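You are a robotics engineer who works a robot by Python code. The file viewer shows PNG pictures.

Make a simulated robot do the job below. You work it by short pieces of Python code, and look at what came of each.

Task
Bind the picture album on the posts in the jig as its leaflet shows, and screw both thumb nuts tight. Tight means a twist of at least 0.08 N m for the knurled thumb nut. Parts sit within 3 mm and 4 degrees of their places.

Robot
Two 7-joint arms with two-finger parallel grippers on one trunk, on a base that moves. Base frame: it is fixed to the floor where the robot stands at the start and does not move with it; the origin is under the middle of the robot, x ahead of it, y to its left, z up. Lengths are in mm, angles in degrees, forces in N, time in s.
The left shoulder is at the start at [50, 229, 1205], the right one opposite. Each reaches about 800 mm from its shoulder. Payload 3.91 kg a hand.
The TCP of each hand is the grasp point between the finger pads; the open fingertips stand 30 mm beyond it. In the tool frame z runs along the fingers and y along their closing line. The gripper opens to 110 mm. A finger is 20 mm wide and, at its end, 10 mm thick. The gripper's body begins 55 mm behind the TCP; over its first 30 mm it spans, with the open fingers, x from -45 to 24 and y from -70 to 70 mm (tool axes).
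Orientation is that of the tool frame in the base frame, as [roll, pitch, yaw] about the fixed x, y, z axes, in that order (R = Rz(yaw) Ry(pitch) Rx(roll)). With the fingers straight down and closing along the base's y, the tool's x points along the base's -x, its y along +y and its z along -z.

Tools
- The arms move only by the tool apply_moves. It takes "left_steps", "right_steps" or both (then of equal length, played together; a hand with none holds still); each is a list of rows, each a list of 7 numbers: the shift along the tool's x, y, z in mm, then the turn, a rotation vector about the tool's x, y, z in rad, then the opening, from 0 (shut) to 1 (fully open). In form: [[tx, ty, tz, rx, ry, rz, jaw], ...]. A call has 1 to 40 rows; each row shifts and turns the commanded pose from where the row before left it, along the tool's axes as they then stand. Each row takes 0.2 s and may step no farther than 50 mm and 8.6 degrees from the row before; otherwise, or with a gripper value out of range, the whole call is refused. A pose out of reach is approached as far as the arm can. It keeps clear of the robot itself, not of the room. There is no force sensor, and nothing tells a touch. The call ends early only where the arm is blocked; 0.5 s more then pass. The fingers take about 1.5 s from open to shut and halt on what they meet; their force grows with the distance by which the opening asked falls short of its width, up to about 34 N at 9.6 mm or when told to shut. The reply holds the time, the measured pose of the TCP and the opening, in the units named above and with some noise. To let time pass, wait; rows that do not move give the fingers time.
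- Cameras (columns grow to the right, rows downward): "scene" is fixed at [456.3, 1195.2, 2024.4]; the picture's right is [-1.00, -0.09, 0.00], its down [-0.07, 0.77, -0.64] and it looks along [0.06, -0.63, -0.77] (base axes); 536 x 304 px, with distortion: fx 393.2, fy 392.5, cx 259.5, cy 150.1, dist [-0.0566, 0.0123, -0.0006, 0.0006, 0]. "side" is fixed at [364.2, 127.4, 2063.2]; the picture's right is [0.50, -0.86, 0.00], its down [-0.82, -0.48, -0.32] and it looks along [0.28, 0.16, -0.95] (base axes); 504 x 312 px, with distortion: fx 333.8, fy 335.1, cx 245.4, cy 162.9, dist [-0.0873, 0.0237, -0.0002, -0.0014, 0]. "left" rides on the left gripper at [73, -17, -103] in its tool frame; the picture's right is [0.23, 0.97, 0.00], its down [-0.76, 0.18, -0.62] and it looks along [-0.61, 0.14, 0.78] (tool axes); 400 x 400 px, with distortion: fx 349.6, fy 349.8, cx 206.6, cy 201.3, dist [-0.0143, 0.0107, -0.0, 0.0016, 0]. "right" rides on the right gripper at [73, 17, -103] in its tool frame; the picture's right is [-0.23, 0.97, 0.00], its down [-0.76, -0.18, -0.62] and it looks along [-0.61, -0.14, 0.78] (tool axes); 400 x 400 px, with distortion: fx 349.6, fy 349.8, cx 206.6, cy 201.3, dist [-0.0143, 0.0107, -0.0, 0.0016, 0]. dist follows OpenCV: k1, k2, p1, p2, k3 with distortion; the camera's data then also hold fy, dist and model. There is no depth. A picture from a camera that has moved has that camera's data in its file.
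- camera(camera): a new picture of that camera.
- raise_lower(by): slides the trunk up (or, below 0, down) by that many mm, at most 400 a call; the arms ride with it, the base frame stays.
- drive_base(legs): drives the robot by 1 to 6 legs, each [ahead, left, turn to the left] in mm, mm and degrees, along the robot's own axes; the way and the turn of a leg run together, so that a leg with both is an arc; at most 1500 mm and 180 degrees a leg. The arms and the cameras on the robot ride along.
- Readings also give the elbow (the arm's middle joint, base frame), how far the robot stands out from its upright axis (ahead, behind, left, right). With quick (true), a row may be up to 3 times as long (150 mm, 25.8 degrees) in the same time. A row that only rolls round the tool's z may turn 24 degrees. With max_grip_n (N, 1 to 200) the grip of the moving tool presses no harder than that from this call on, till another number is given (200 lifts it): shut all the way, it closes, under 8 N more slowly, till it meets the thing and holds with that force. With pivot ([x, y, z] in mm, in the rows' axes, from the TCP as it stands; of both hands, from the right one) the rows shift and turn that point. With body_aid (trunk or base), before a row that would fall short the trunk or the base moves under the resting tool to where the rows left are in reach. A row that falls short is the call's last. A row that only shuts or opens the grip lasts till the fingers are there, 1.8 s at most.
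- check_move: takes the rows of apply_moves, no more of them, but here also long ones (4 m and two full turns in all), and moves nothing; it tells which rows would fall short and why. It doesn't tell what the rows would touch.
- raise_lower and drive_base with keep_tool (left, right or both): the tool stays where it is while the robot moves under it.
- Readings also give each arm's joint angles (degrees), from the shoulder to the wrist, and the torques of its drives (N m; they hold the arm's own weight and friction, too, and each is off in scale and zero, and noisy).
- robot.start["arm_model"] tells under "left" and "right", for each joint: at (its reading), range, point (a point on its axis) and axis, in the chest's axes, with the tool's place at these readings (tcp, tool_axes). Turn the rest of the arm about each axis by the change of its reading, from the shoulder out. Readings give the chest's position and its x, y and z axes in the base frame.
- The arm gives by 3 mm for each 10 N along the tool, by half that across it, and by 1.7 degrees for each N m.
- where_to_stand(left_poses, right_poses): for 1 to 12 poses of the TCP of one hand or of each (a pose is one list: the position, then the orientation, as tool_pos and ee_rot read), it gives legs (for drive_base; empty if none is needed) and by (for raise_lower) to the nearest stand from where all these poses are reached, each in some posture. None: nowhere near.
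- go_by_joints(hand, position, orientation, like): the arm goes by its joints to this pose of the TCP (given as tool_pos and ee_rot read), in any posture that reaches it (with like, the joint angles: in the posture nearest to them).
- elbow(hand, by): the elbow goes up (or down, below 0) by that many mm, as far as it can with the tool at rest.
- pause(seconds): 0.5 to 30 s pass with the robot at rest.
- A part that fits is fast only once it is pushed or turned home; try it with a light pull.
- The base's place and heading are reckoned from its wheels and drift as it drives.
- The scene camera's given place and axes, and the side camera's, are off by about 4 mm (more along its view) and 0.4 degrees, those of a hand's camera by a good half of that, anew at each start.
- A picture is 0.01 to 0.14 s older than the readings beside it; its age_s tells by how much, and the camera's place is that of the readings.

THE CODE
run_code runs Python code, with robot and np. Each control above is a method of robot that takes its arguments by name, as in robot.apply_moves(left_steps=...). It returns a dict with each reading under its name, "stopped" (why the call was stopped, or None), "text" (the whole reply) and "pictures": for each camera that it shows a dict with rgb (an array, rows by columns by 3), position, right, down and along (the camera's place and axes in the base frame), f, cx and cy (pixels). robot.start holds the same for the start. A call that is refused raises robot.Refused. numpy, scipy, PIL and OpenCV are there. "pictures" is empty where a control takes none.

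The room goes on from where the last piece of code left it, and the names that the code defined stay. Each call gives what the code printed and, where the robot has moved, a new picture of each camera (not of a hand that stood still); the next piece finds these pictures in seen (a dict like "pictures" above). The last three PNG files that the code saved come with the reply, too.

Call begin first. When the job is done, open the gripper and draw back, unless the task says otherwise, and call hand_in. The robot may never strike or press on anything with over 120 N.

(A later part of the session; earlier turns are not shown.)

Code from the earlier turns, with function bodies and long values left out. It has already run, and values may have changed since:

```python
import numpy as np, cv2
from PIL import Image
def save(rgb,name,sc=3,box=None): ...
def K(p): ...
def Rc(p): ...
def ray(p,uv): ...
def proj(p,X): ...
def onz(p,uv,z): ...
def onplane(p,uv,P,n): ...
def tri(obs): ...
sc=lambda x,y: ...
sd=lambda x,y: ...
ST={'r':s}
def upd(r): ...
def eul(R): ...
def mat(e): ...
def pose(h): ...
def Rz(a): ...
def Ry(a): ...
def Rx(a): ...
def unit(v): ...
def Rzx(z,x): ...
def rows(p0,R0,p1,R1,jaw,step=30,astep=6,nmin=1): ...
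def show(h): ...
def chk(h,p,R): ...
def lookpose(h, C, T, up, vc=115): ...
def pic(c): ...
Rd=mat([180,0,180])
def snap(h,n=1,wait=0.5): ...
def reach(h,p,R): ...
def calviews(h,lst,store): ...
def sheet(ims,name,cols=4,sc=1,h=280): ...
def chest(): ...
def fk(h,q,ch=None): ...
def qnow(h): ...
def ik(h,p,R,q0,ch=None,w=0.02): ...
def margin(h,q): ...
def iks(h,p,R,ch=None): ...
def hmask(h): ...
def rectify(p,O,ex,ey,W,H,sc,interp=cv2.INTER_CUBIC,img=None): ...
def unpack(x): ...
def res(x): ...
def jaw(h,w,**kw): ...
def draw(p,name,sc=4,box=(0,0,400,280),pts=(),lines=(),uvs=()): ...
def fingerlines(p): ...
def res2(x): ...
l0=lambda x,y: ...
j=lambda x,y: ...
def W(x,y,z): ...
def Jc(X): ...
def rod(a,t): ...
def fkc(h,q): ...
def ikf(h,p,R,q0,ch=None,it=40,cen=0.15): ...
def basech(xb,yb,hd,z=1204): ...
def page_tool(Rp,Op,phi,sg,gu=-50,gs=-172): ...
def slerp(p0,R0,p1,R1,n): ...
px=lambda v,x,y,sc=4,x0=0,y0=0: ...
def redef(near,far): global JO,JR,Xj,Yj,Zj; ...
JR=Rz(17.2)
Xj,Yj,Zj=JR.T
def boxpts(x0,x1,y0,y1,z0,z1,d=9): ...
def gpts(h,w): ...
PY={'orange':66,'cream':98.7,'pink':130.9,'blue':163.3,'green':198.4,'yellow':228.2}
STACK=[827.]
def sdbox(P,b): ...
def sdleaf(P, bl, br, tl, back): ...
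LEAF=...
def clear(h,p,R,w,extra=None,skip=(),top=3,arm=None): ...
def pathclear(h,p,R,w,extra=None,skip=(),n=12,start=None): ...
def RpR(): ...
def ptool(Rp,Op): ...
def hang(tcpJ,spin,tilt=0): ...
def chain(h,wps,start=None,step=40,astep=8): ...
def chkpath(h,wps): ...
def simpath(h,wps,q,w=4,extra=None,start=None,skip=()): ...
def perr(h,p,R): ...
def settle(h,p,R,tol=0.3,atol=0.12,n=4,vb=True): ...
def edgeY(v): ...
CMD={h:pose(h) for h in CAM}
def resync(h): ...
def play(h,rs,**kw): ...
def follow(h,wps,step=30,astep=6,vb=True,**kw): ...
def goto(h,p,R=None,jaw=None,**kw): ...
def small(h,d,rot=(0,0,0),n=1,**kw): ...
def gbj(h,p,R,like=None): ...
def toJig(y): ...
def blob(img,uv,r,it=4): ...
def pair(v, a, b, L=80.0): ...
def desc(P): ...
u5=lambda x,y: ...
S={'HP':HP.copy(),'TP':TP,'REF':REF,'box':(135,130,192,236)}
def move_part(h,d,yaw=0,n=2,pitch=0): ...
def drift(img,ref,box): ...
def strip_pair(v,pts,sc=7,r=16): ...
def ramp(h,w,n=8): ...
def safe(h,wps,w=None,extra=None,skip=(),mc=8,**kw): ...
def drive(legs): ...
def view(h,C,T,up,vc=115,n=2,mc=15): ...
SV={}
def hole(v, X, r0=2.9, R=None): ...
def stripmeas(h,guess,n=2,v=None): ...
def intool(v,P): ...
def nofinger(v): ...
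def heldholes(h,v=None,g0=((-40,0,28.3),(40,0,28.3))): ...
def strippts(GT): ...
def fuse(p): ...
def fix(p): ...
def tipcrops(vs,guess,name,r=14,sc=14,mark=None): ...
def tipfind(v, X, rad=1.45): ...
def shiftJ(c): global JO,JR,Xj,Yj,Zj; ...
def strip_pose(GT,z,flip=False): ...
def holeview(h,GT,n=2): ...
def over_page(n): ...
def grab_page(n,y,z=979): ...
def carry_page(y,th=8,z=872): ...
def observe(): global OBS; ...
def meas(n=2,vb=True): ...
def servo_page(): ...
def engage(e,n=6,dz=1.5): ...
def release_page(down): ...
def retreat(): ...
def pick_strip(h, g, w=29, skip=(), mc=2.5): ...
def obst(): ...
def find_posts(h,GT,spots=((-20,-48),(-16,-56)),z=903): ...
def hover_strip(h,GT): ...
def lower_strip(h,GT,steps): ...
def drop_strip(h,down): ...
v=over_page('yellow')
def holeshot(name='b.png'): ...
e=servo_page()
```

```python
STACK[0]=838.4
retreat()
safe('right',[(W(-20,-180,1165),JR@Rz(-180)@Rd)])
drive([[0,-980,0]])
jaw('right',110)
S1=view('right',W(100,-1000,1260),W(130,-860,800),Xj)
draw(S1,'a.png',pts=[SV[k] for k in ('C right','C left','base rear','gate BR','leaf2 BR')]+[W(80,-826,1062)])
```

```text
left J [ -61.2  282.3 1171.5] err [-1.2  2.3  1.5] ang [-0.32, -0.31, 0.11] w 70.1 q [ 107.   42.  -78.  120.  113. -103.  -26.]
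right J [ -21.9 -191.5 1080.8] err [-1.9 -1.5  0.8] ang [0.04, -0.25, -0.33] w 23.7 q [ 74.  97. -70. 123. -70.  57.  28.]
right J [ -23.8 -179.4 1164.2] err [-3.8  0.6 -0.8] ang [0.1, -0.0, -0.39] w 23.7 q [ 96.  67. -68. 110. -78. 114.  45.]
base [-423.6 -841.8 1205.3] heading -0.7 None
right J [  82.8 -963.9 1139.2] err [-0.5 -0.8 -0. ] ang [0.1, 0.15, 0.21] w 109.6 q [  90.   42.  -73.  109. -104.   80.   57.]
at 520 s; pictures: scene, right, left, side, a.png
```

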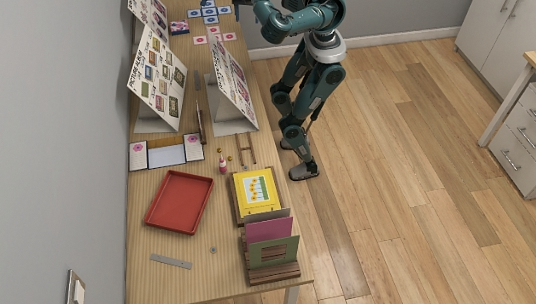

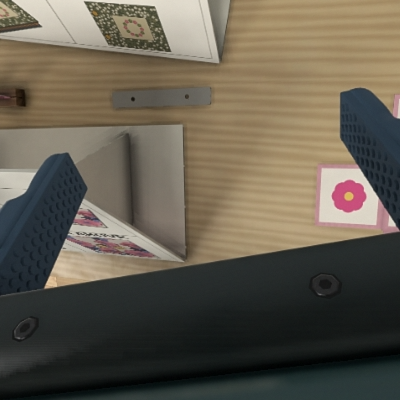

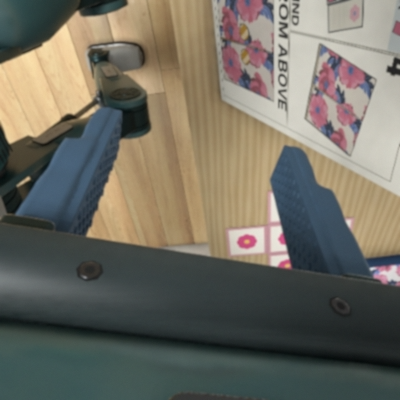

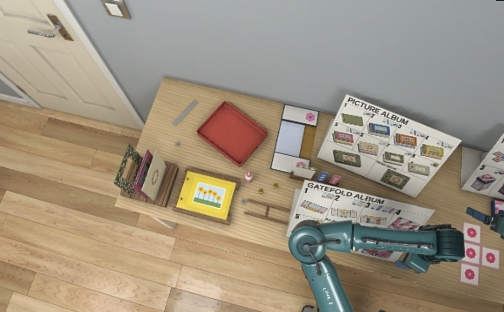

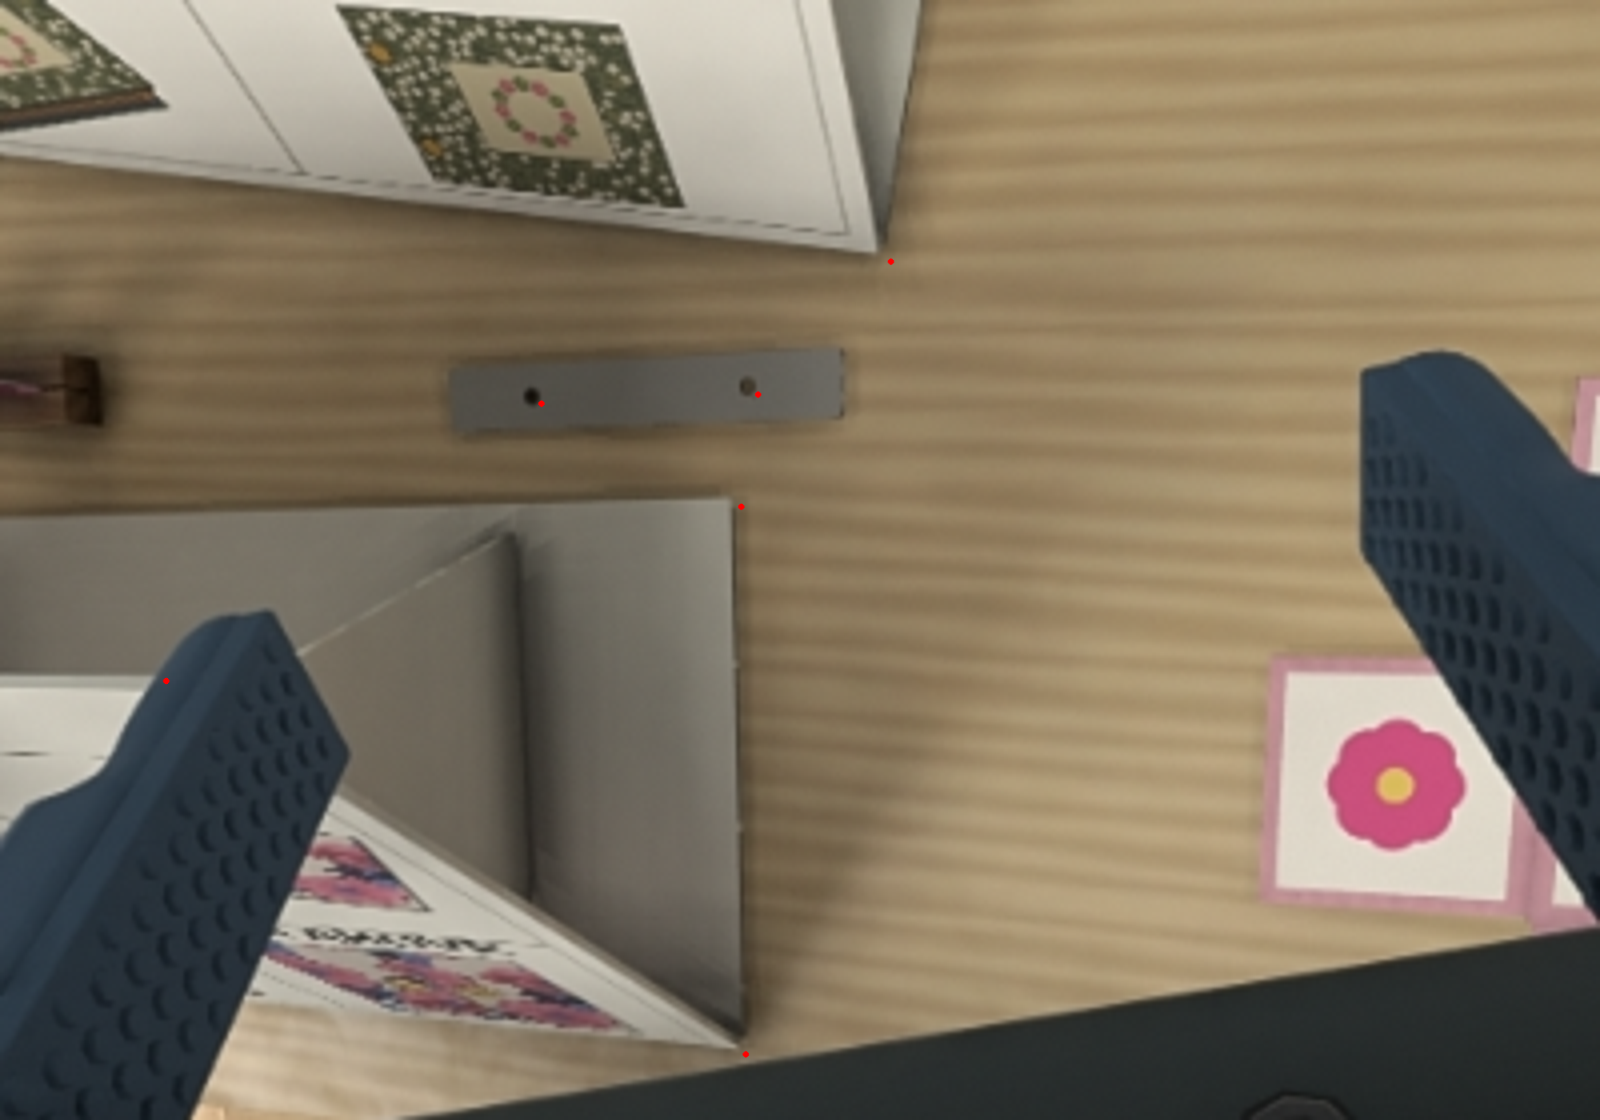

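```python
for n,uv,z in [('C right',(747,386),802.5),('C left',(532,397),802.5),('base rear',(730,499),802),('gate BR',(742,1047),801),('leaf2 BR',(877,252),801),('pink',(1272,657),801),('pink',(1262,903),801)]: print(n,Jc(onz(*px(S1,*uv),z)))
drive([[35,15,0]])
RC=JR@Rz(-90)@Rd
safe('right',[(W(110,-980,1050),JR@Rz(-130)@Rd),(W(140,-950,950),RC)],mc=20)
v=fix(snap('right',2)); draw(v,'a.png'); print(Jc(ST['r']['right_elbow']),clear('right',*pose('right'),110,arm=np.array(ST['r']['right_elbow'])))
```

```text
C right [ 157.5 -835.3  802.5]
C left [ 156.7 -755.8  802.5]
base rear [ 121.  -828.7  802. ]
gate BR [ -72.  -830.5  801. ]
leaf2 BR [ 197.3 -879.1  801. ]
pink [   71.2 -1005.4   801. ]
pink [   -6.3 -1006.4   801. ]
base [-390.1 -828.3 1206.2] heading -0.7 None
right J [ 139.3 -952.5  948.8] err [-0.7 -2.5 -1.2] ang [-0.3, 0.1, -0.19] w 109.6 q [ 81.  25. -88.  78. -98.  87. -38.]
[  -59.5 -1176.9  1159.6] [(25.1, 'cam', 'gate'), (77.6, 'finger', 'leaf2'), (89.5, 'wrist', 'gate')]
at 526 s; pictures: scene, right, left, side, a.png
```

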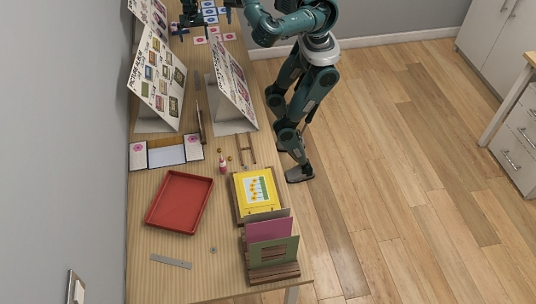

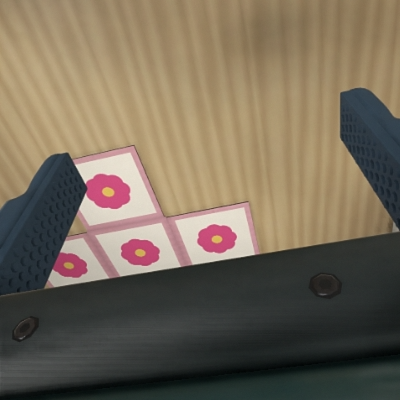

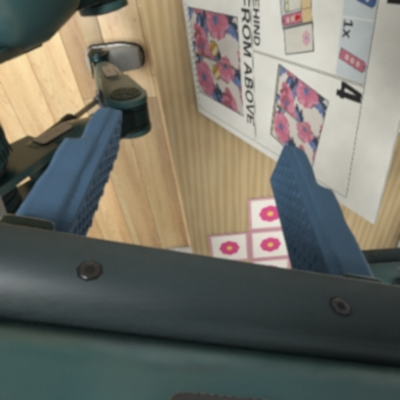

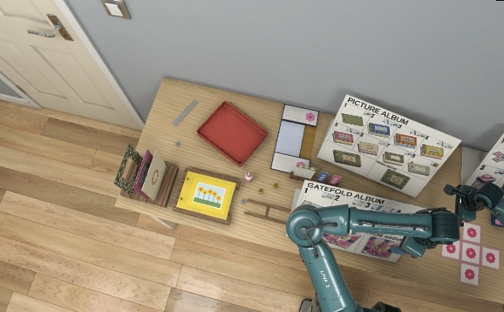

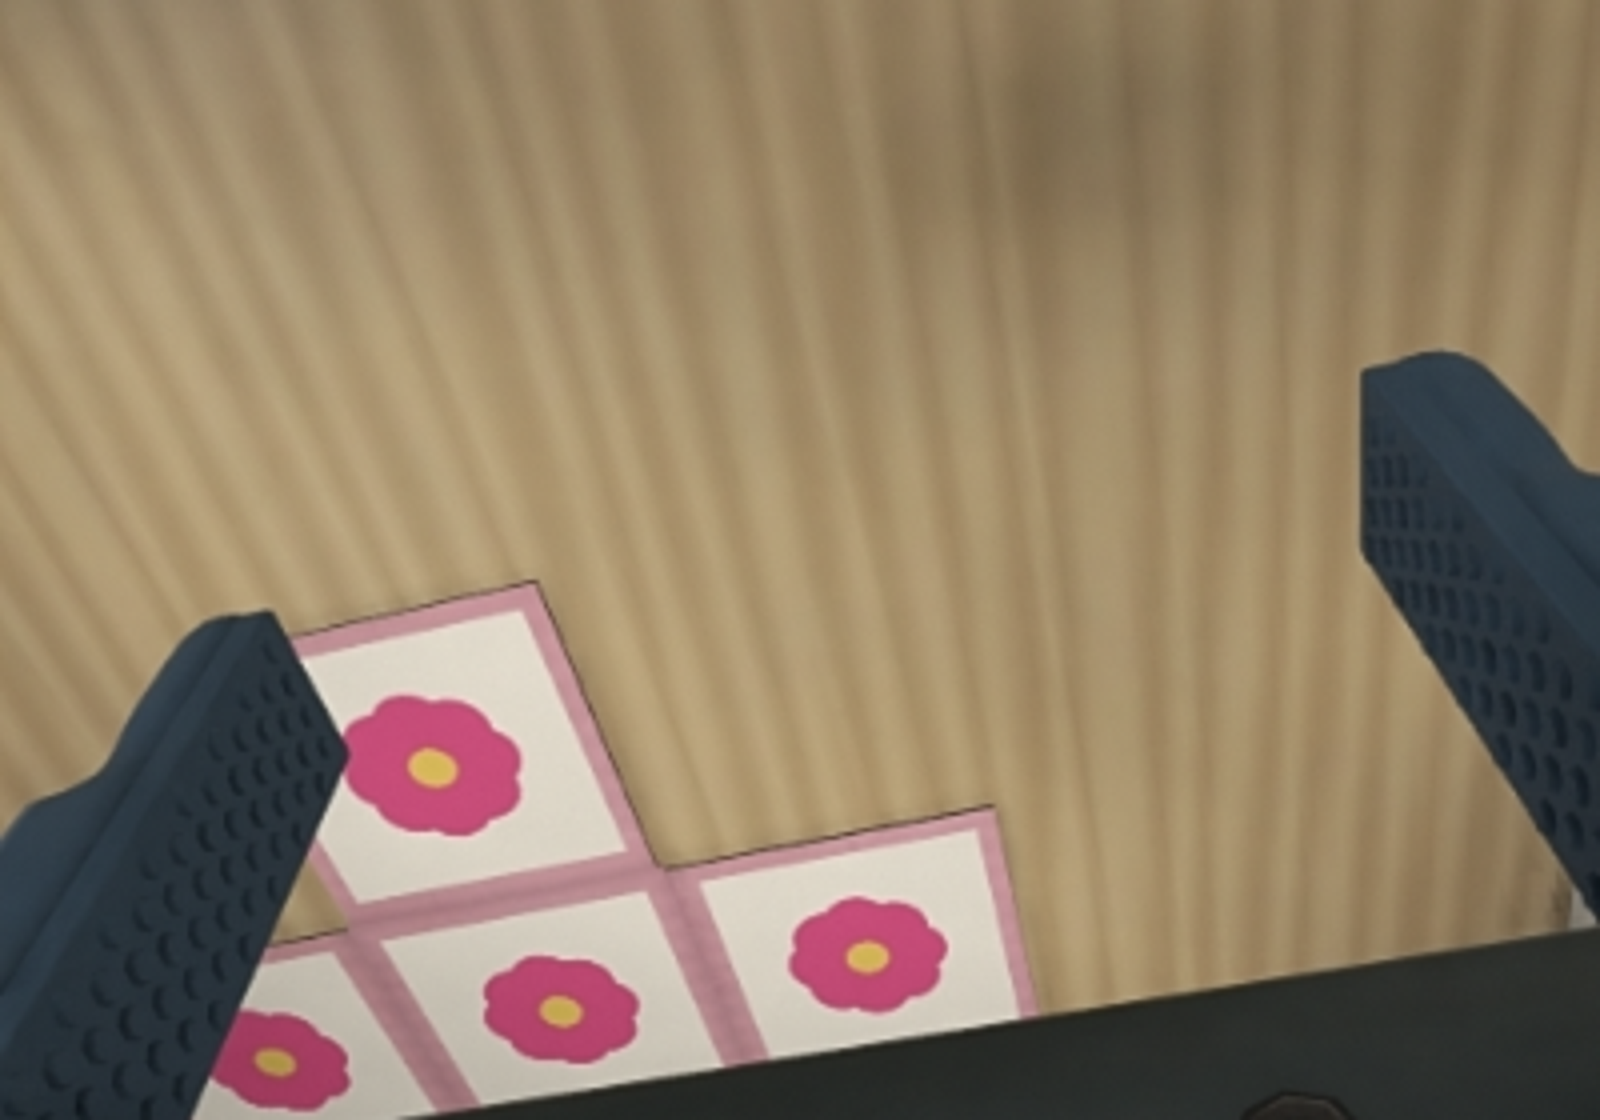

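```python
print('pink corner',Jc(onz(*px(v,538,580),801)))
LEAF['gate']=[(-72,-416,800),(-72,-830,800),(80,-416,1062),194]; LEAF['leaf2']=[(266,-465,800),(197,-880,800),(416,-490,1060),190]
_sdleaf=sdleaf
def sdleaf(P,bl,br,tl,back):
    d0=_sdleaf(P,bl,br,tl,back)
    if back!=194: return d0
    # rear face of the stand: from the top edge down to the back of the base
    a=np.array([tl[0],tl[2]]); b=np.array([bl[0]+back,bl[2]]); n=unit([a[1]-b[1],b[0]-a[0]]); d1=(P[:,[0,2]]-a)@n
    return np.maximum(d0,d1)
jaw('right',32)
for wp in [(158,-910,880),(158,-880,865),(157.5,-856,858)]:
    safe('right',[(W(*wp),RC)],mc=8,step=10); el=np.array(ST['r']['right_elbow']); c=clear('right',*pose('right'),32,arm=el,top=4); print(Jc(el),c)
    assert c[0][0]>8
v=fix(snap('right',2)); draw(v,'a.png',pts=[W(157.5,-835.3,802.5)])
```

```text
pink corner [   72.2 -1004.    801. ]
right J [ 158.5 -912.8  879.6] err [ 0.5 -2.8 -0.4] ang [-0.3, 0.1, -0.09] w 32.0 q [  75.   15.  -90.   63. -101.   80.  -41.]
[  -49.2 -1121.4  1127.7] [(40.8, 'finger', 'leaf2'), (44.2, 'wrist', 'gate'), (45.0, 'forearm', 'gate'), (49.5, 'finger', 'table')]
right J [ 159.1 -881.9  864.5] err [ 1.1 -1.9 -0.5] ang [-0.3, 0.1, -0.09] w 32.0 q [  74.    9.  -91.   58. -102.   79.  -41.]
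[  -45.  -1092.1  1117. ] [(24.2, 'forearm', 'gate'), (27.2, 'body', 'gate'), (27.6, 'finger', 'leaf2'), (31.0, 'wrist', 'gate')]
Traceback (most recent call last):
  File "code76", line 13, in <module>
    safe('right',[(W(*wp),RC)],mc=8,step=10); el=np.array(ST['r']['right_elbow']); c=clear('right',*pose('right'),32,arm=el,top=4); print(Jc(el),c)
    ~~~~^^^^^^^^^^^^^^^^^^^^^^^^^^^^^^^^^^^^
  File "code43", line 7, in safe
    if worst[0]<mc: raise RuntimeError(f'too close {worst}')
                    ^^^^^^^^^^^^^^^^^^^^^^^^^^^^^^^^^^^^^^^^
RuntimeError: too close (2.0, 'body', 'gate')
at 531 s; pictures: scene, right, side
```

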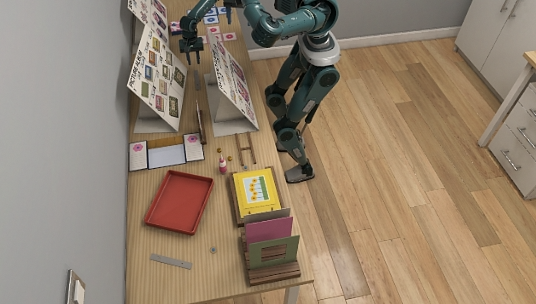

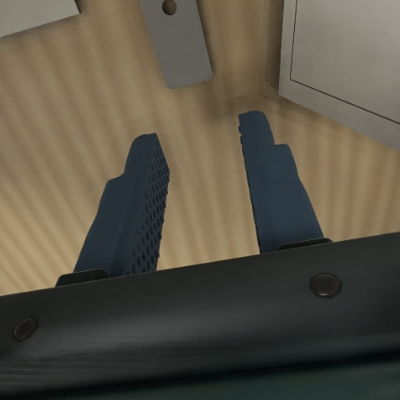

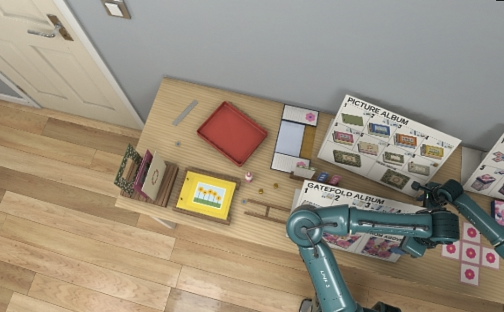

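```python
_sdhull=sdleaf
def sdleaf(P,bl,br,tl,back):
    if back!=194: return _sdleaf(P,bl,br,tl,back)
    bl,br,tl=map(np.array,(bl,br,tl)); e=unit(br-bl); up=unit(tl-bl); n=np.cross(e,up); Q=(P-bl)@np.array([e,up,n]).T; L=np.linalg.norm(br-bl)
    sheet=sdbox(Q,(0,L,0,np.linalg.norm(tl-bl),-4,4))
    inner=_sdhull(P,bl+e*75,br-e*75,tl+e*75,back)
    base=sdbox(P,(bl[0],bl[0]+back,br[1],bl[1],790,803))
    return np.minimum(np.minimum(sheet,inner),base)
v=fix(snap('right',2)); uv,rr,_=hole(v,onz(v,(170,7),802.5)) if 0 else ((170,7),0,0)
print('end corners',Jc(onz(v,(168,88),802.5)),Jc(onz(v,(213,79),802.5)))
safe('right',[(W(158,-860,856),RC)],mc=8,step=10); el=np.array(ST['r']['right_elbow']); print(Jc(el),clear('right',*pose('right'),32,arm=el,top=4))
v=fix(snap('right',2)); draw(v,'a.png',pts=[W(157.5,-835.3,802.5)])
p,R=pose('right'); print(clear('right',p-[0,0,26],R,32,arm=el-[0,0,12],skip=('table',),top=4))
```

```text
end corners [ 146.9 -866.2  802.5] [ 168.  -867.   802.5]
right J [ 158.9 -861.5  855.5] err [ 0.9 -1.5 -0.5] ang [-0.4, 0.1, 0.01] w 32.0 q [  73.    5.  -91.   53. -102.   78.  -41.]
[  -46.4 -1069.4  1113.1] [(24.4, 'finger', 'leaf2'), (25.4, 'finger', 'table'), (30.6, 'forearm', 'gate'), (31.2, 'wrist', 'gate')]
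[(11.3, 'finger', 'leaf2'), (24.2, 'finger', 'gate'), (26.1, 'body', 'leaf2'), (36.3, 'forearm', 'gate')]
at 533 s; pictures: scene, right, side, a.png
```

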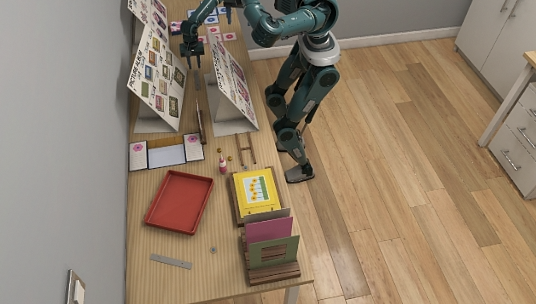

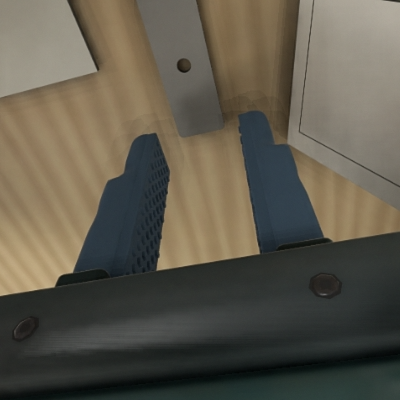

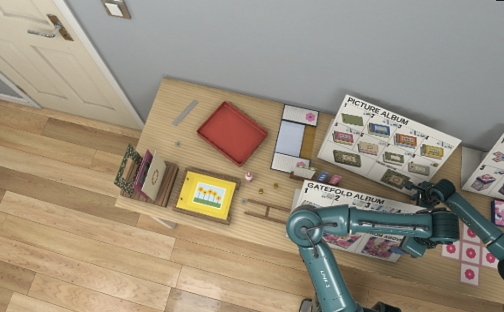

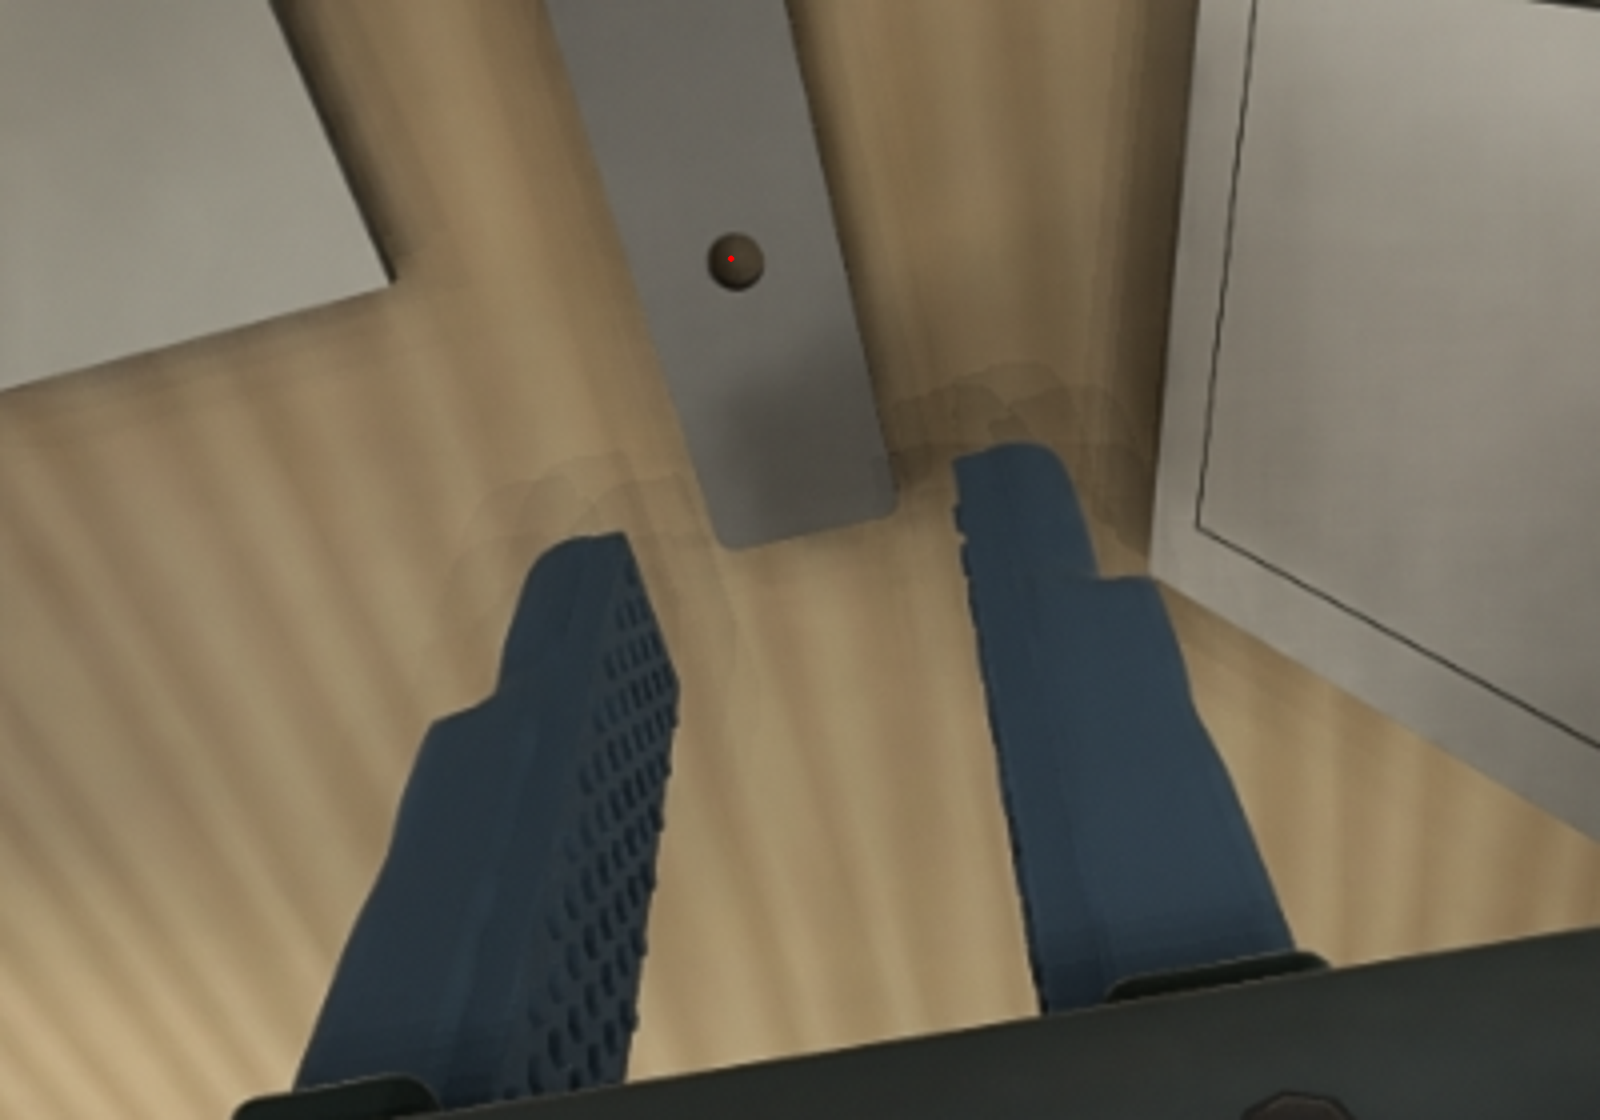

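```python
RC2=JR@Rz(-90+0.5)@Rd
safe('right',[(W(157,-853,838),RC2)],mc=6,step=6); upd(robot.pause(seconds=0.5)); t0=np.array(ST['r']['right_joint torques']); z=fix(snap('right',1))['tp'][2]
small('right',(0,0,829.6-z),n=6); upd(robot.pause(seconds=0.5)); print(Jc(pose('right')[0]),np.array(ST['r']['right_joint torques'])-t0)
print(jaw('right',0,max_grip_n=15)); upd(robot.pause(seconds=0.7))
small('right',(0,0,4),n=3); v1=snap('right',1)
assert 19<ST['r']['right_gripper_width']<24
small('right',(0,-60,0),n=8); small('right',(-14,-45,0),n=6); v2=snap('right',1)
small('right',(0,0,-3),n=3); upd(robot.pause(seconds=0.5)); print(Jc(pose('right')[0]))
jaw('right',32); small('right',(0,0,28),n=5); c=Jc(pose('right')[0]); print(c)
safe('right',[(W(c[0],c[1]+57,858),RC2)],mc=8,step=10); el=np.array(ST['r']['right_elbow']); print(clear('right',*pose('right'),32,arm=el,top=4))
v=fix(snap('right',2)); g=np.array([W(c[0],c[1]+17,802.5),W(c[0]-.7,c[1]+97,802.5)])
Image.fromarray(np.hstack([draw(v1,None,2),draw(v2,None,2)])).save('b.png'); draw(v,'a.png',3,pts=g)
```

```text
right J [ 157.4 -854.8  835.7] err [ 0.4 -1.8 -2.3] ang [-0.2, 0.1, -0.09] w 32.0 q [  71.    3.  -92.   50. -103.   76.  -42.]
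[ 159.4 -855.   831.1] [-0.6  0.  -0.5 -0.3  0.  -0.   0. ]
21.4
[ 143.2 -960.5  831.9]
[ 143.3 -959.5  860. ]
right J [ 144.  -903.9  856.9] err [ 0.7 -1.4 -1.1] ang [-0.4, 0.1, 0.01] w 32.3 q [  73.   14.  -92.   65. -103.   78.  -39.]
[(26.8, 'finger', 'table'), (39.1, 'finger', 'leaf2'), (41.9, 'wrist', 'gate'), (46.2, 'cam', 'gate')]
at 550 s; pictures: scene, right, side, b.png, a.png
```

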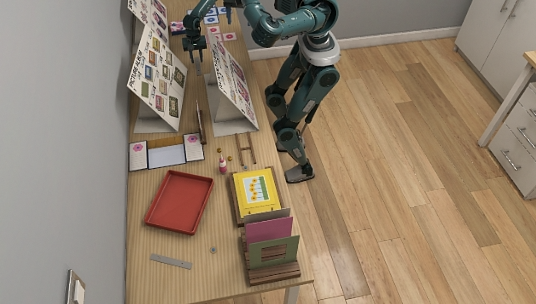

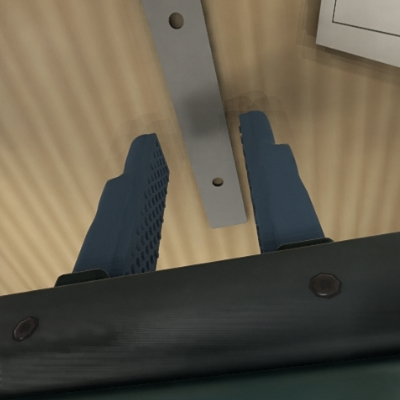

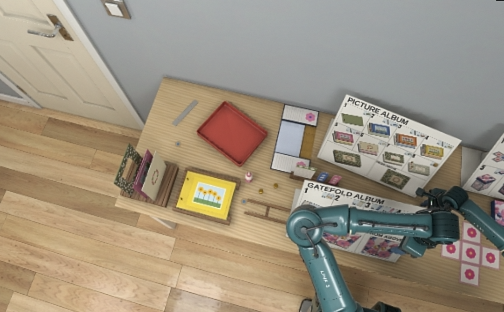

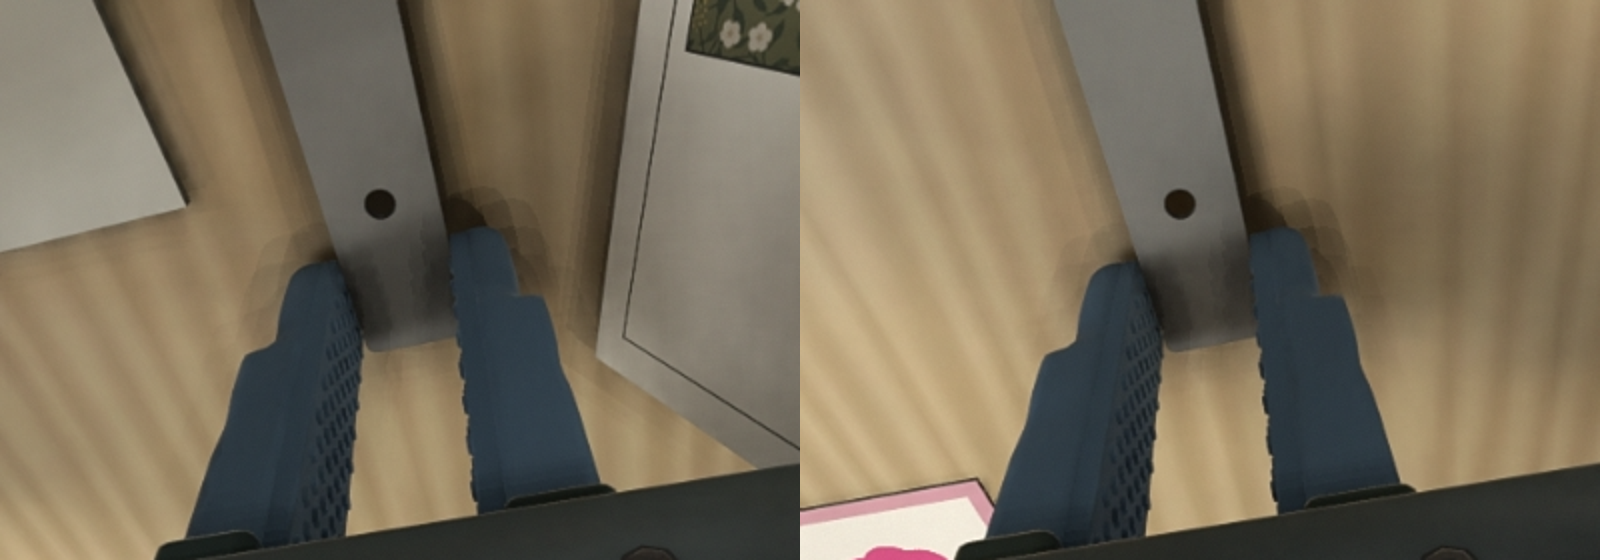

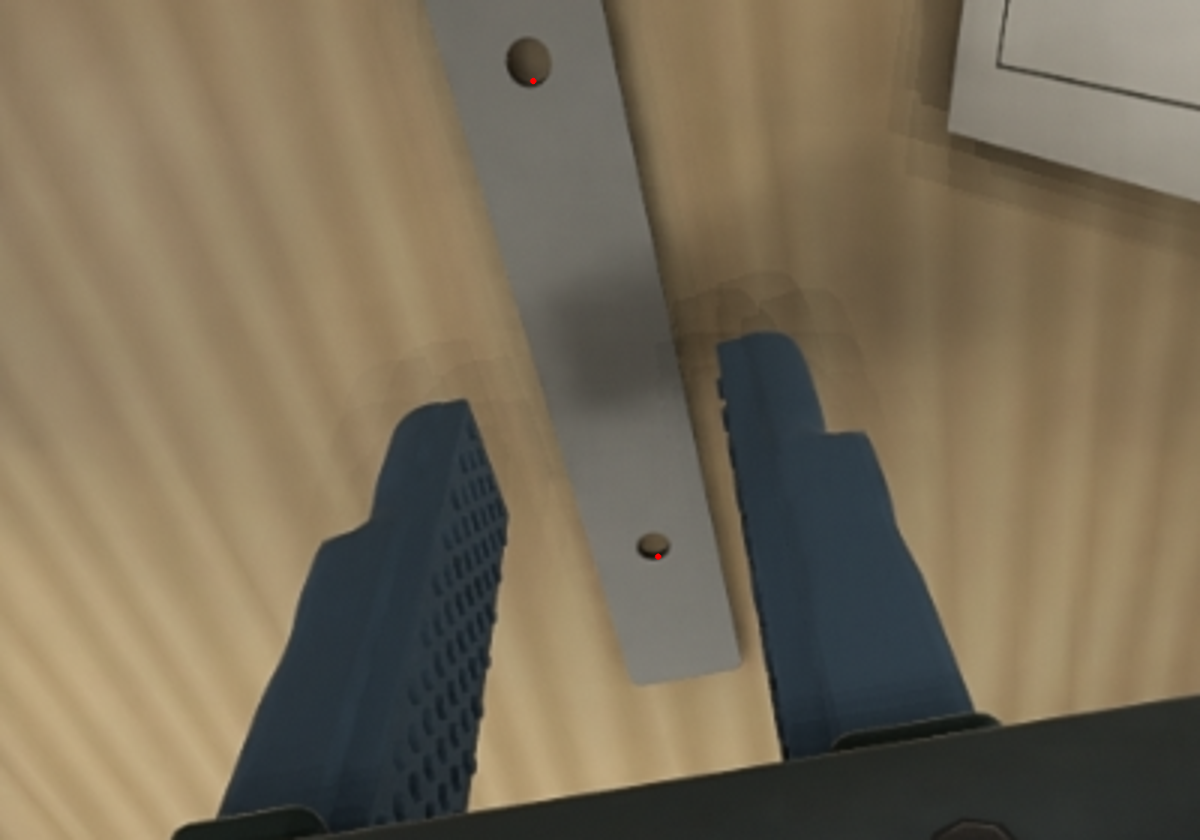

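```python
GT=pick_strip('right',g+2*Yj,w=31,mc=4)
assert 19<ST['r']['right_gripper_width']<24 and abs(GT.mean(0)[2]-28)<1.2
safe('right',[(W(130,-970,880),CMD['right'][1]),(W(80,-1030,1000),JR@Rz(-130)@Rd),(W(20,-1050,1165),JR@Rz(-180)@Rd)],w=22,extra=strippts(GT),mc=8,step=20)
c=Jc(chest()[0]); drive([[-25,0,0],[0,150-c[1],0]])
```

```text
holes [[ 142.9 -940.3  802.3]
 [ 142.6 -860.3  802.3]] [np.float64(2.88), np.float64(2.95)]
[(27.5, 'finger', 'leaf2'), (40.3, 'body', 'leaf2'), (43.4, 'cam', 'gate')]
right J [ 143.3 -900.7  836.2] err [ 0.5 -0.4 -1.8] ang [-0.3, 0.1, 0.09] w 31.5 q [  71.   13.  -93.   62. -104.   76.  -40.]
in tool [[-39.37, -0.7, 34.78], [40.63, -0.49, 34.33]]
right J [ 143.5 -899.8  829.2] err [ 1.3 -0.2 -1. ] ang [-0.2, -0.0, 0.09] w 31.0 q [  70.   13.  -93.   62. -104.   75.  -40.]
in tool [[-40.25, -0.26, 28.32], [39.75, -0.11, 27.92]] 829.2 [-1.6 -0.5 -1.4 -0.2 -0.1 -0.   0. ]
grip 21.1
[[-40.3, 0.08, 28.24], [39.7, -0.35, 27.99]] [np.float64(2.84), np.float64(2.93)] 21.1
right J [   20.4 -1049.   1165.6] err [0.4 1.  0.6] ang [-0.2, 0.1, -0.29] w 21.1 q [108.  50. -84. 107. -73. 106.  59.]
base [-397.4  158.4 1204. ] heading -0.3 None
at 574 s; pictures: scene, right, left, side, a.png, b.png
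```

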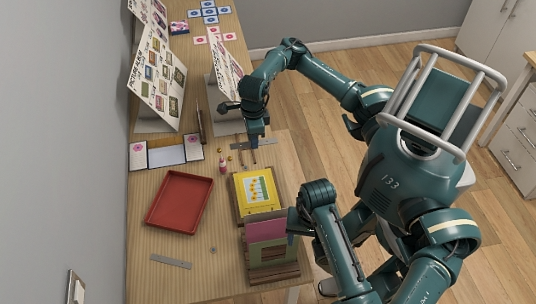

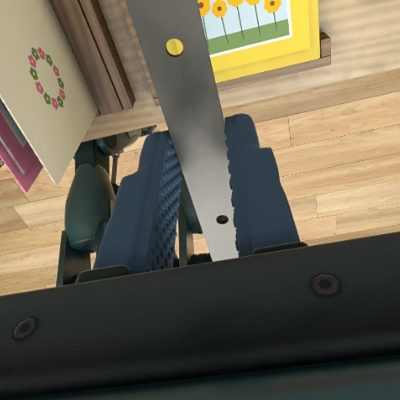

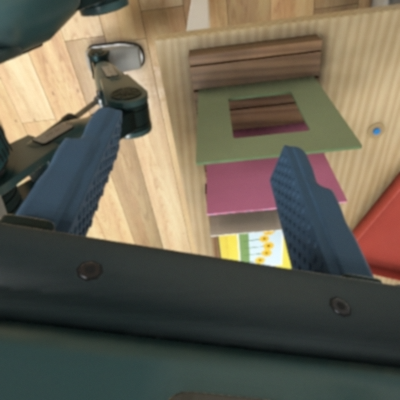

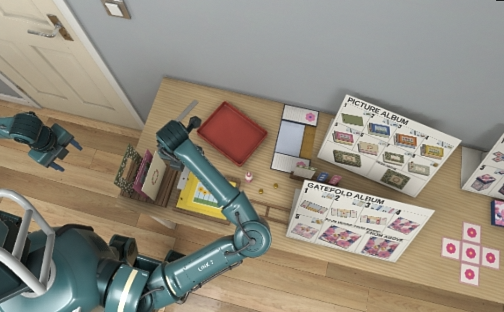

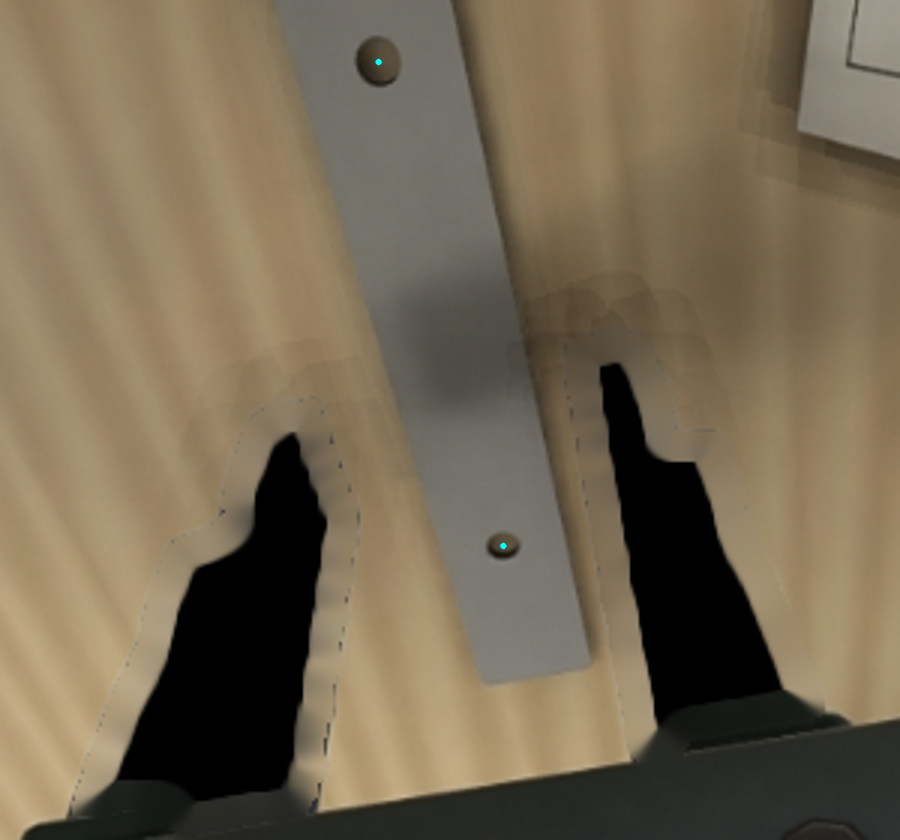

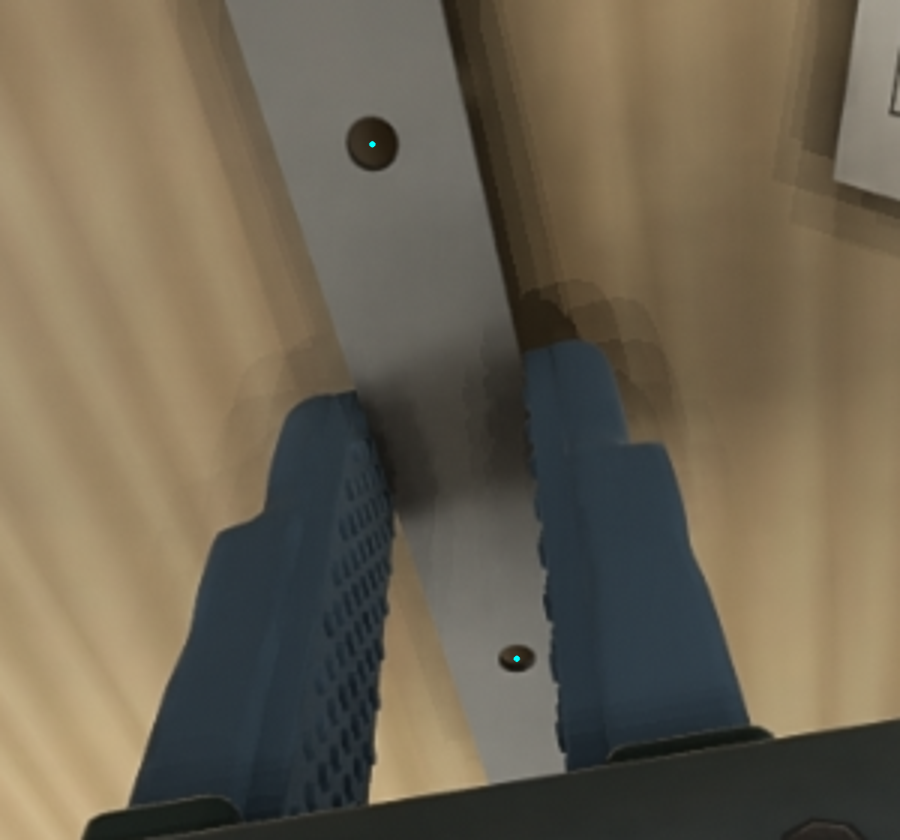

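```python
Rv=JR@Rz(-180)@Rd
safe('right',[(W(0,-56,1050),Rv),(W(-14,-56,905),Rv)],w=22,extra=strippts(GT),mc=15,step=20)
v=fix(snap('right',2)); draw(v,'a.png',pts=[W(-40,0,851),W(40,0,851)])
_,hs,G2=heldholes('right',v); print(G2.round(2).tolist(),hs)
```

```text
right J [-13.2 -56.6 903.9] err [ 0.8 -0.6 -1.1] ang [0.1, -0.3, 0.11] w 21.2 q [  79.   54.  -99.  117. -104.   77.   64.]
[[-40.53, 0.04, 28.57], [39.46, -0.39, 28.91]] [(array([221.8, 219. ]), np.float64(2.8819022932509757), np.float64(0.029067185520336603)), (array([173.9,  47.6]), np.float64(2.949812897416061), np.float64(0.006558988275795263))]
at 577 s; pictures: scene, right, side, a.png
```

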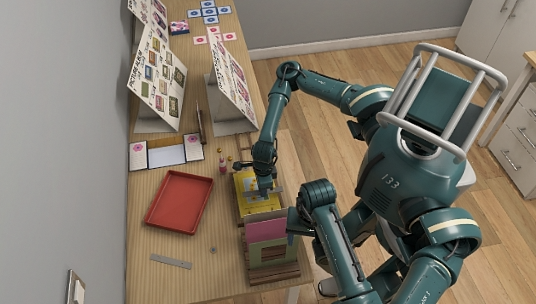

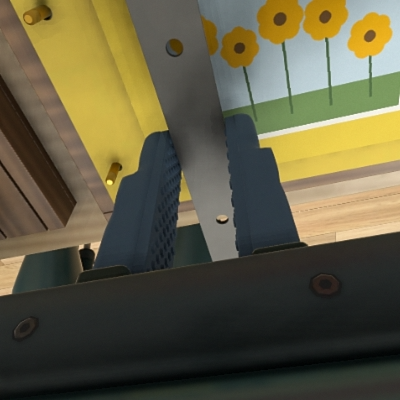

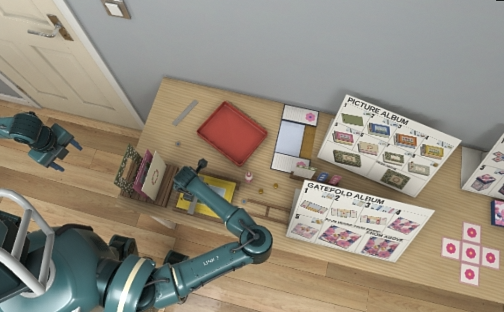

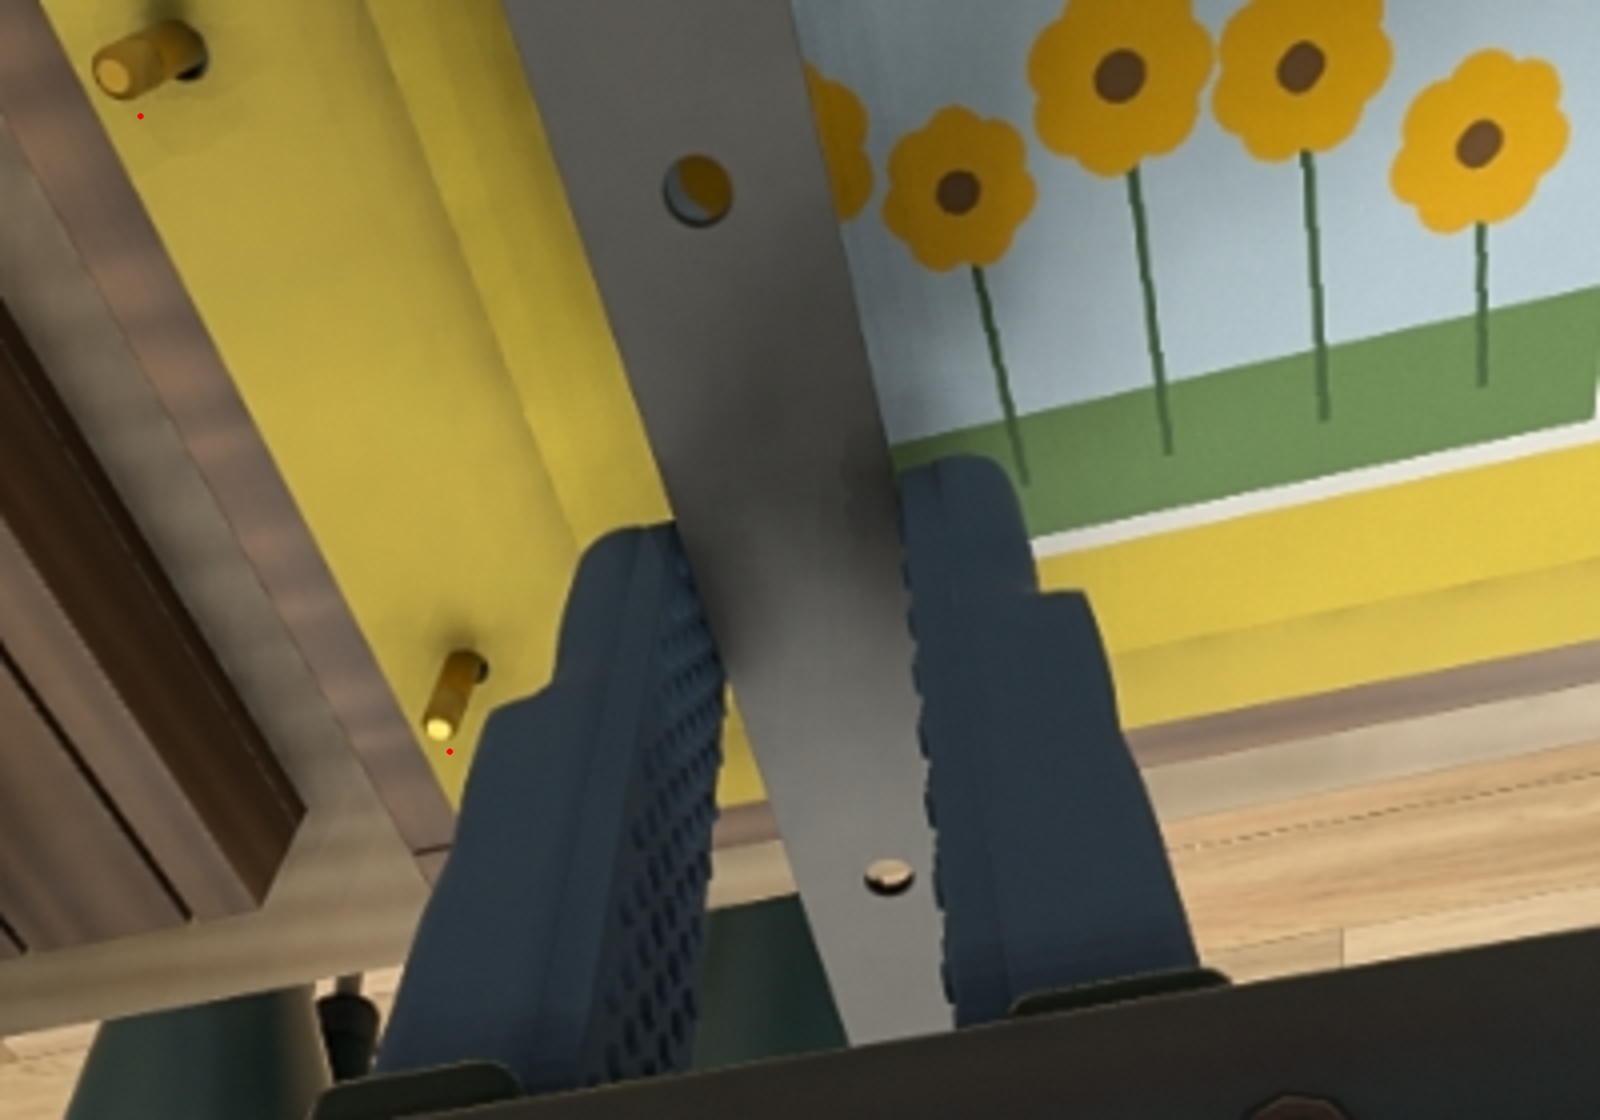

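```python
P=np.array([onz(*px(v,439,727),851),onz(*px(v,114,74),851)]); c=desc(P); print(c.round(2).tolist(),np.linalg.norm(P[1]-P[0]))
shiftJ(c); GT=(GT+G2)/2
c=find_posts('right',GT,spots=((-13,-58),(-16,-55)),z=905)
assert np.hypot(*c[:2])<2 and abs(c[3])<.5
shiftJ(c*0.66); hover_strip('right',GT)
```

```text
[3.98, 0.18, 851.0, 0.53] 79.98040606637225
[-0.3, 0.21, 851.71, -0.09] [-0.56, 0.56, 851.0, -0.09]
[0.21, 0.85, 850.53, -0.18] [0.37, 0.62, 851.0, -0.18]
pre [ 0.1 -0.5  1.2  0. ]
holes by readings [-0.45, -1.83, 858.22, 0.06]
at 583 s; pictures: scene, right, side, a.png, b.png
```

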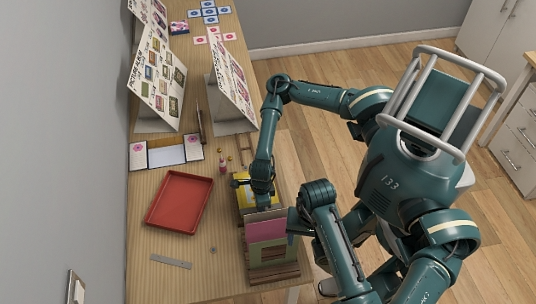

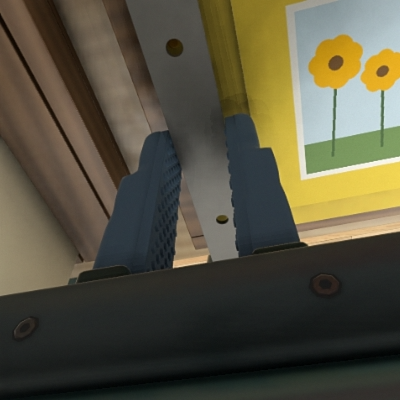

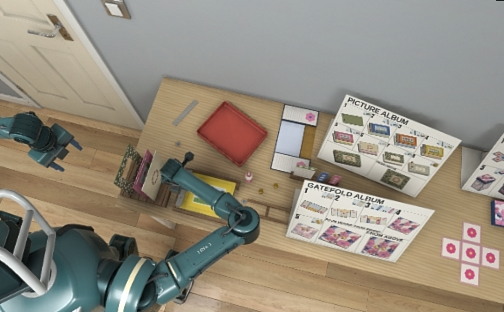

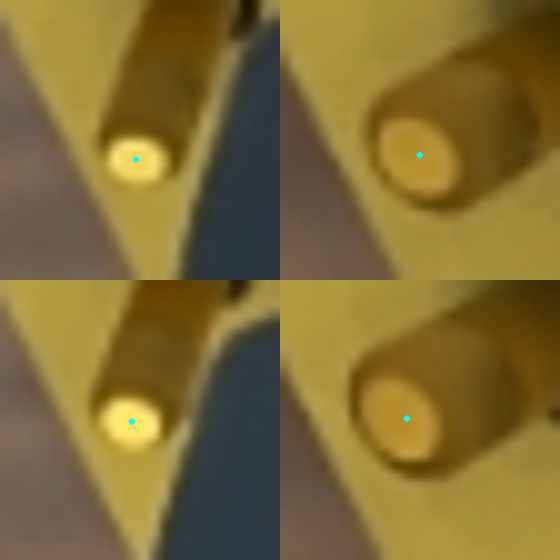

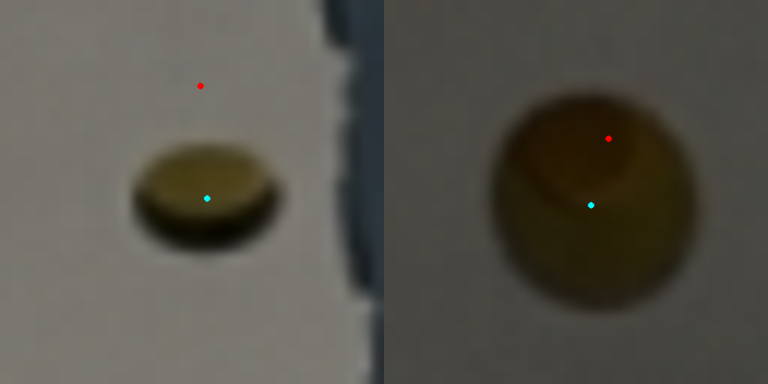

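```python
lower_strip('right',GT,[(0,.9,-2),(0,0,-1.5)])
```

```text
holes by readings [-0.68, 0.5, 855.43, 0.09]
[13.37, 0.36, 6.48, 1.1, -0.07, 0.04, -0.02]
holes by readings [0.06, 0.15, 854.92, 0.01]
[12.71, -0.1, 6.36, 0.96, -0.02, -0.03, 0.09]
at 586 s; pictures: scene, right, side, a.png
```

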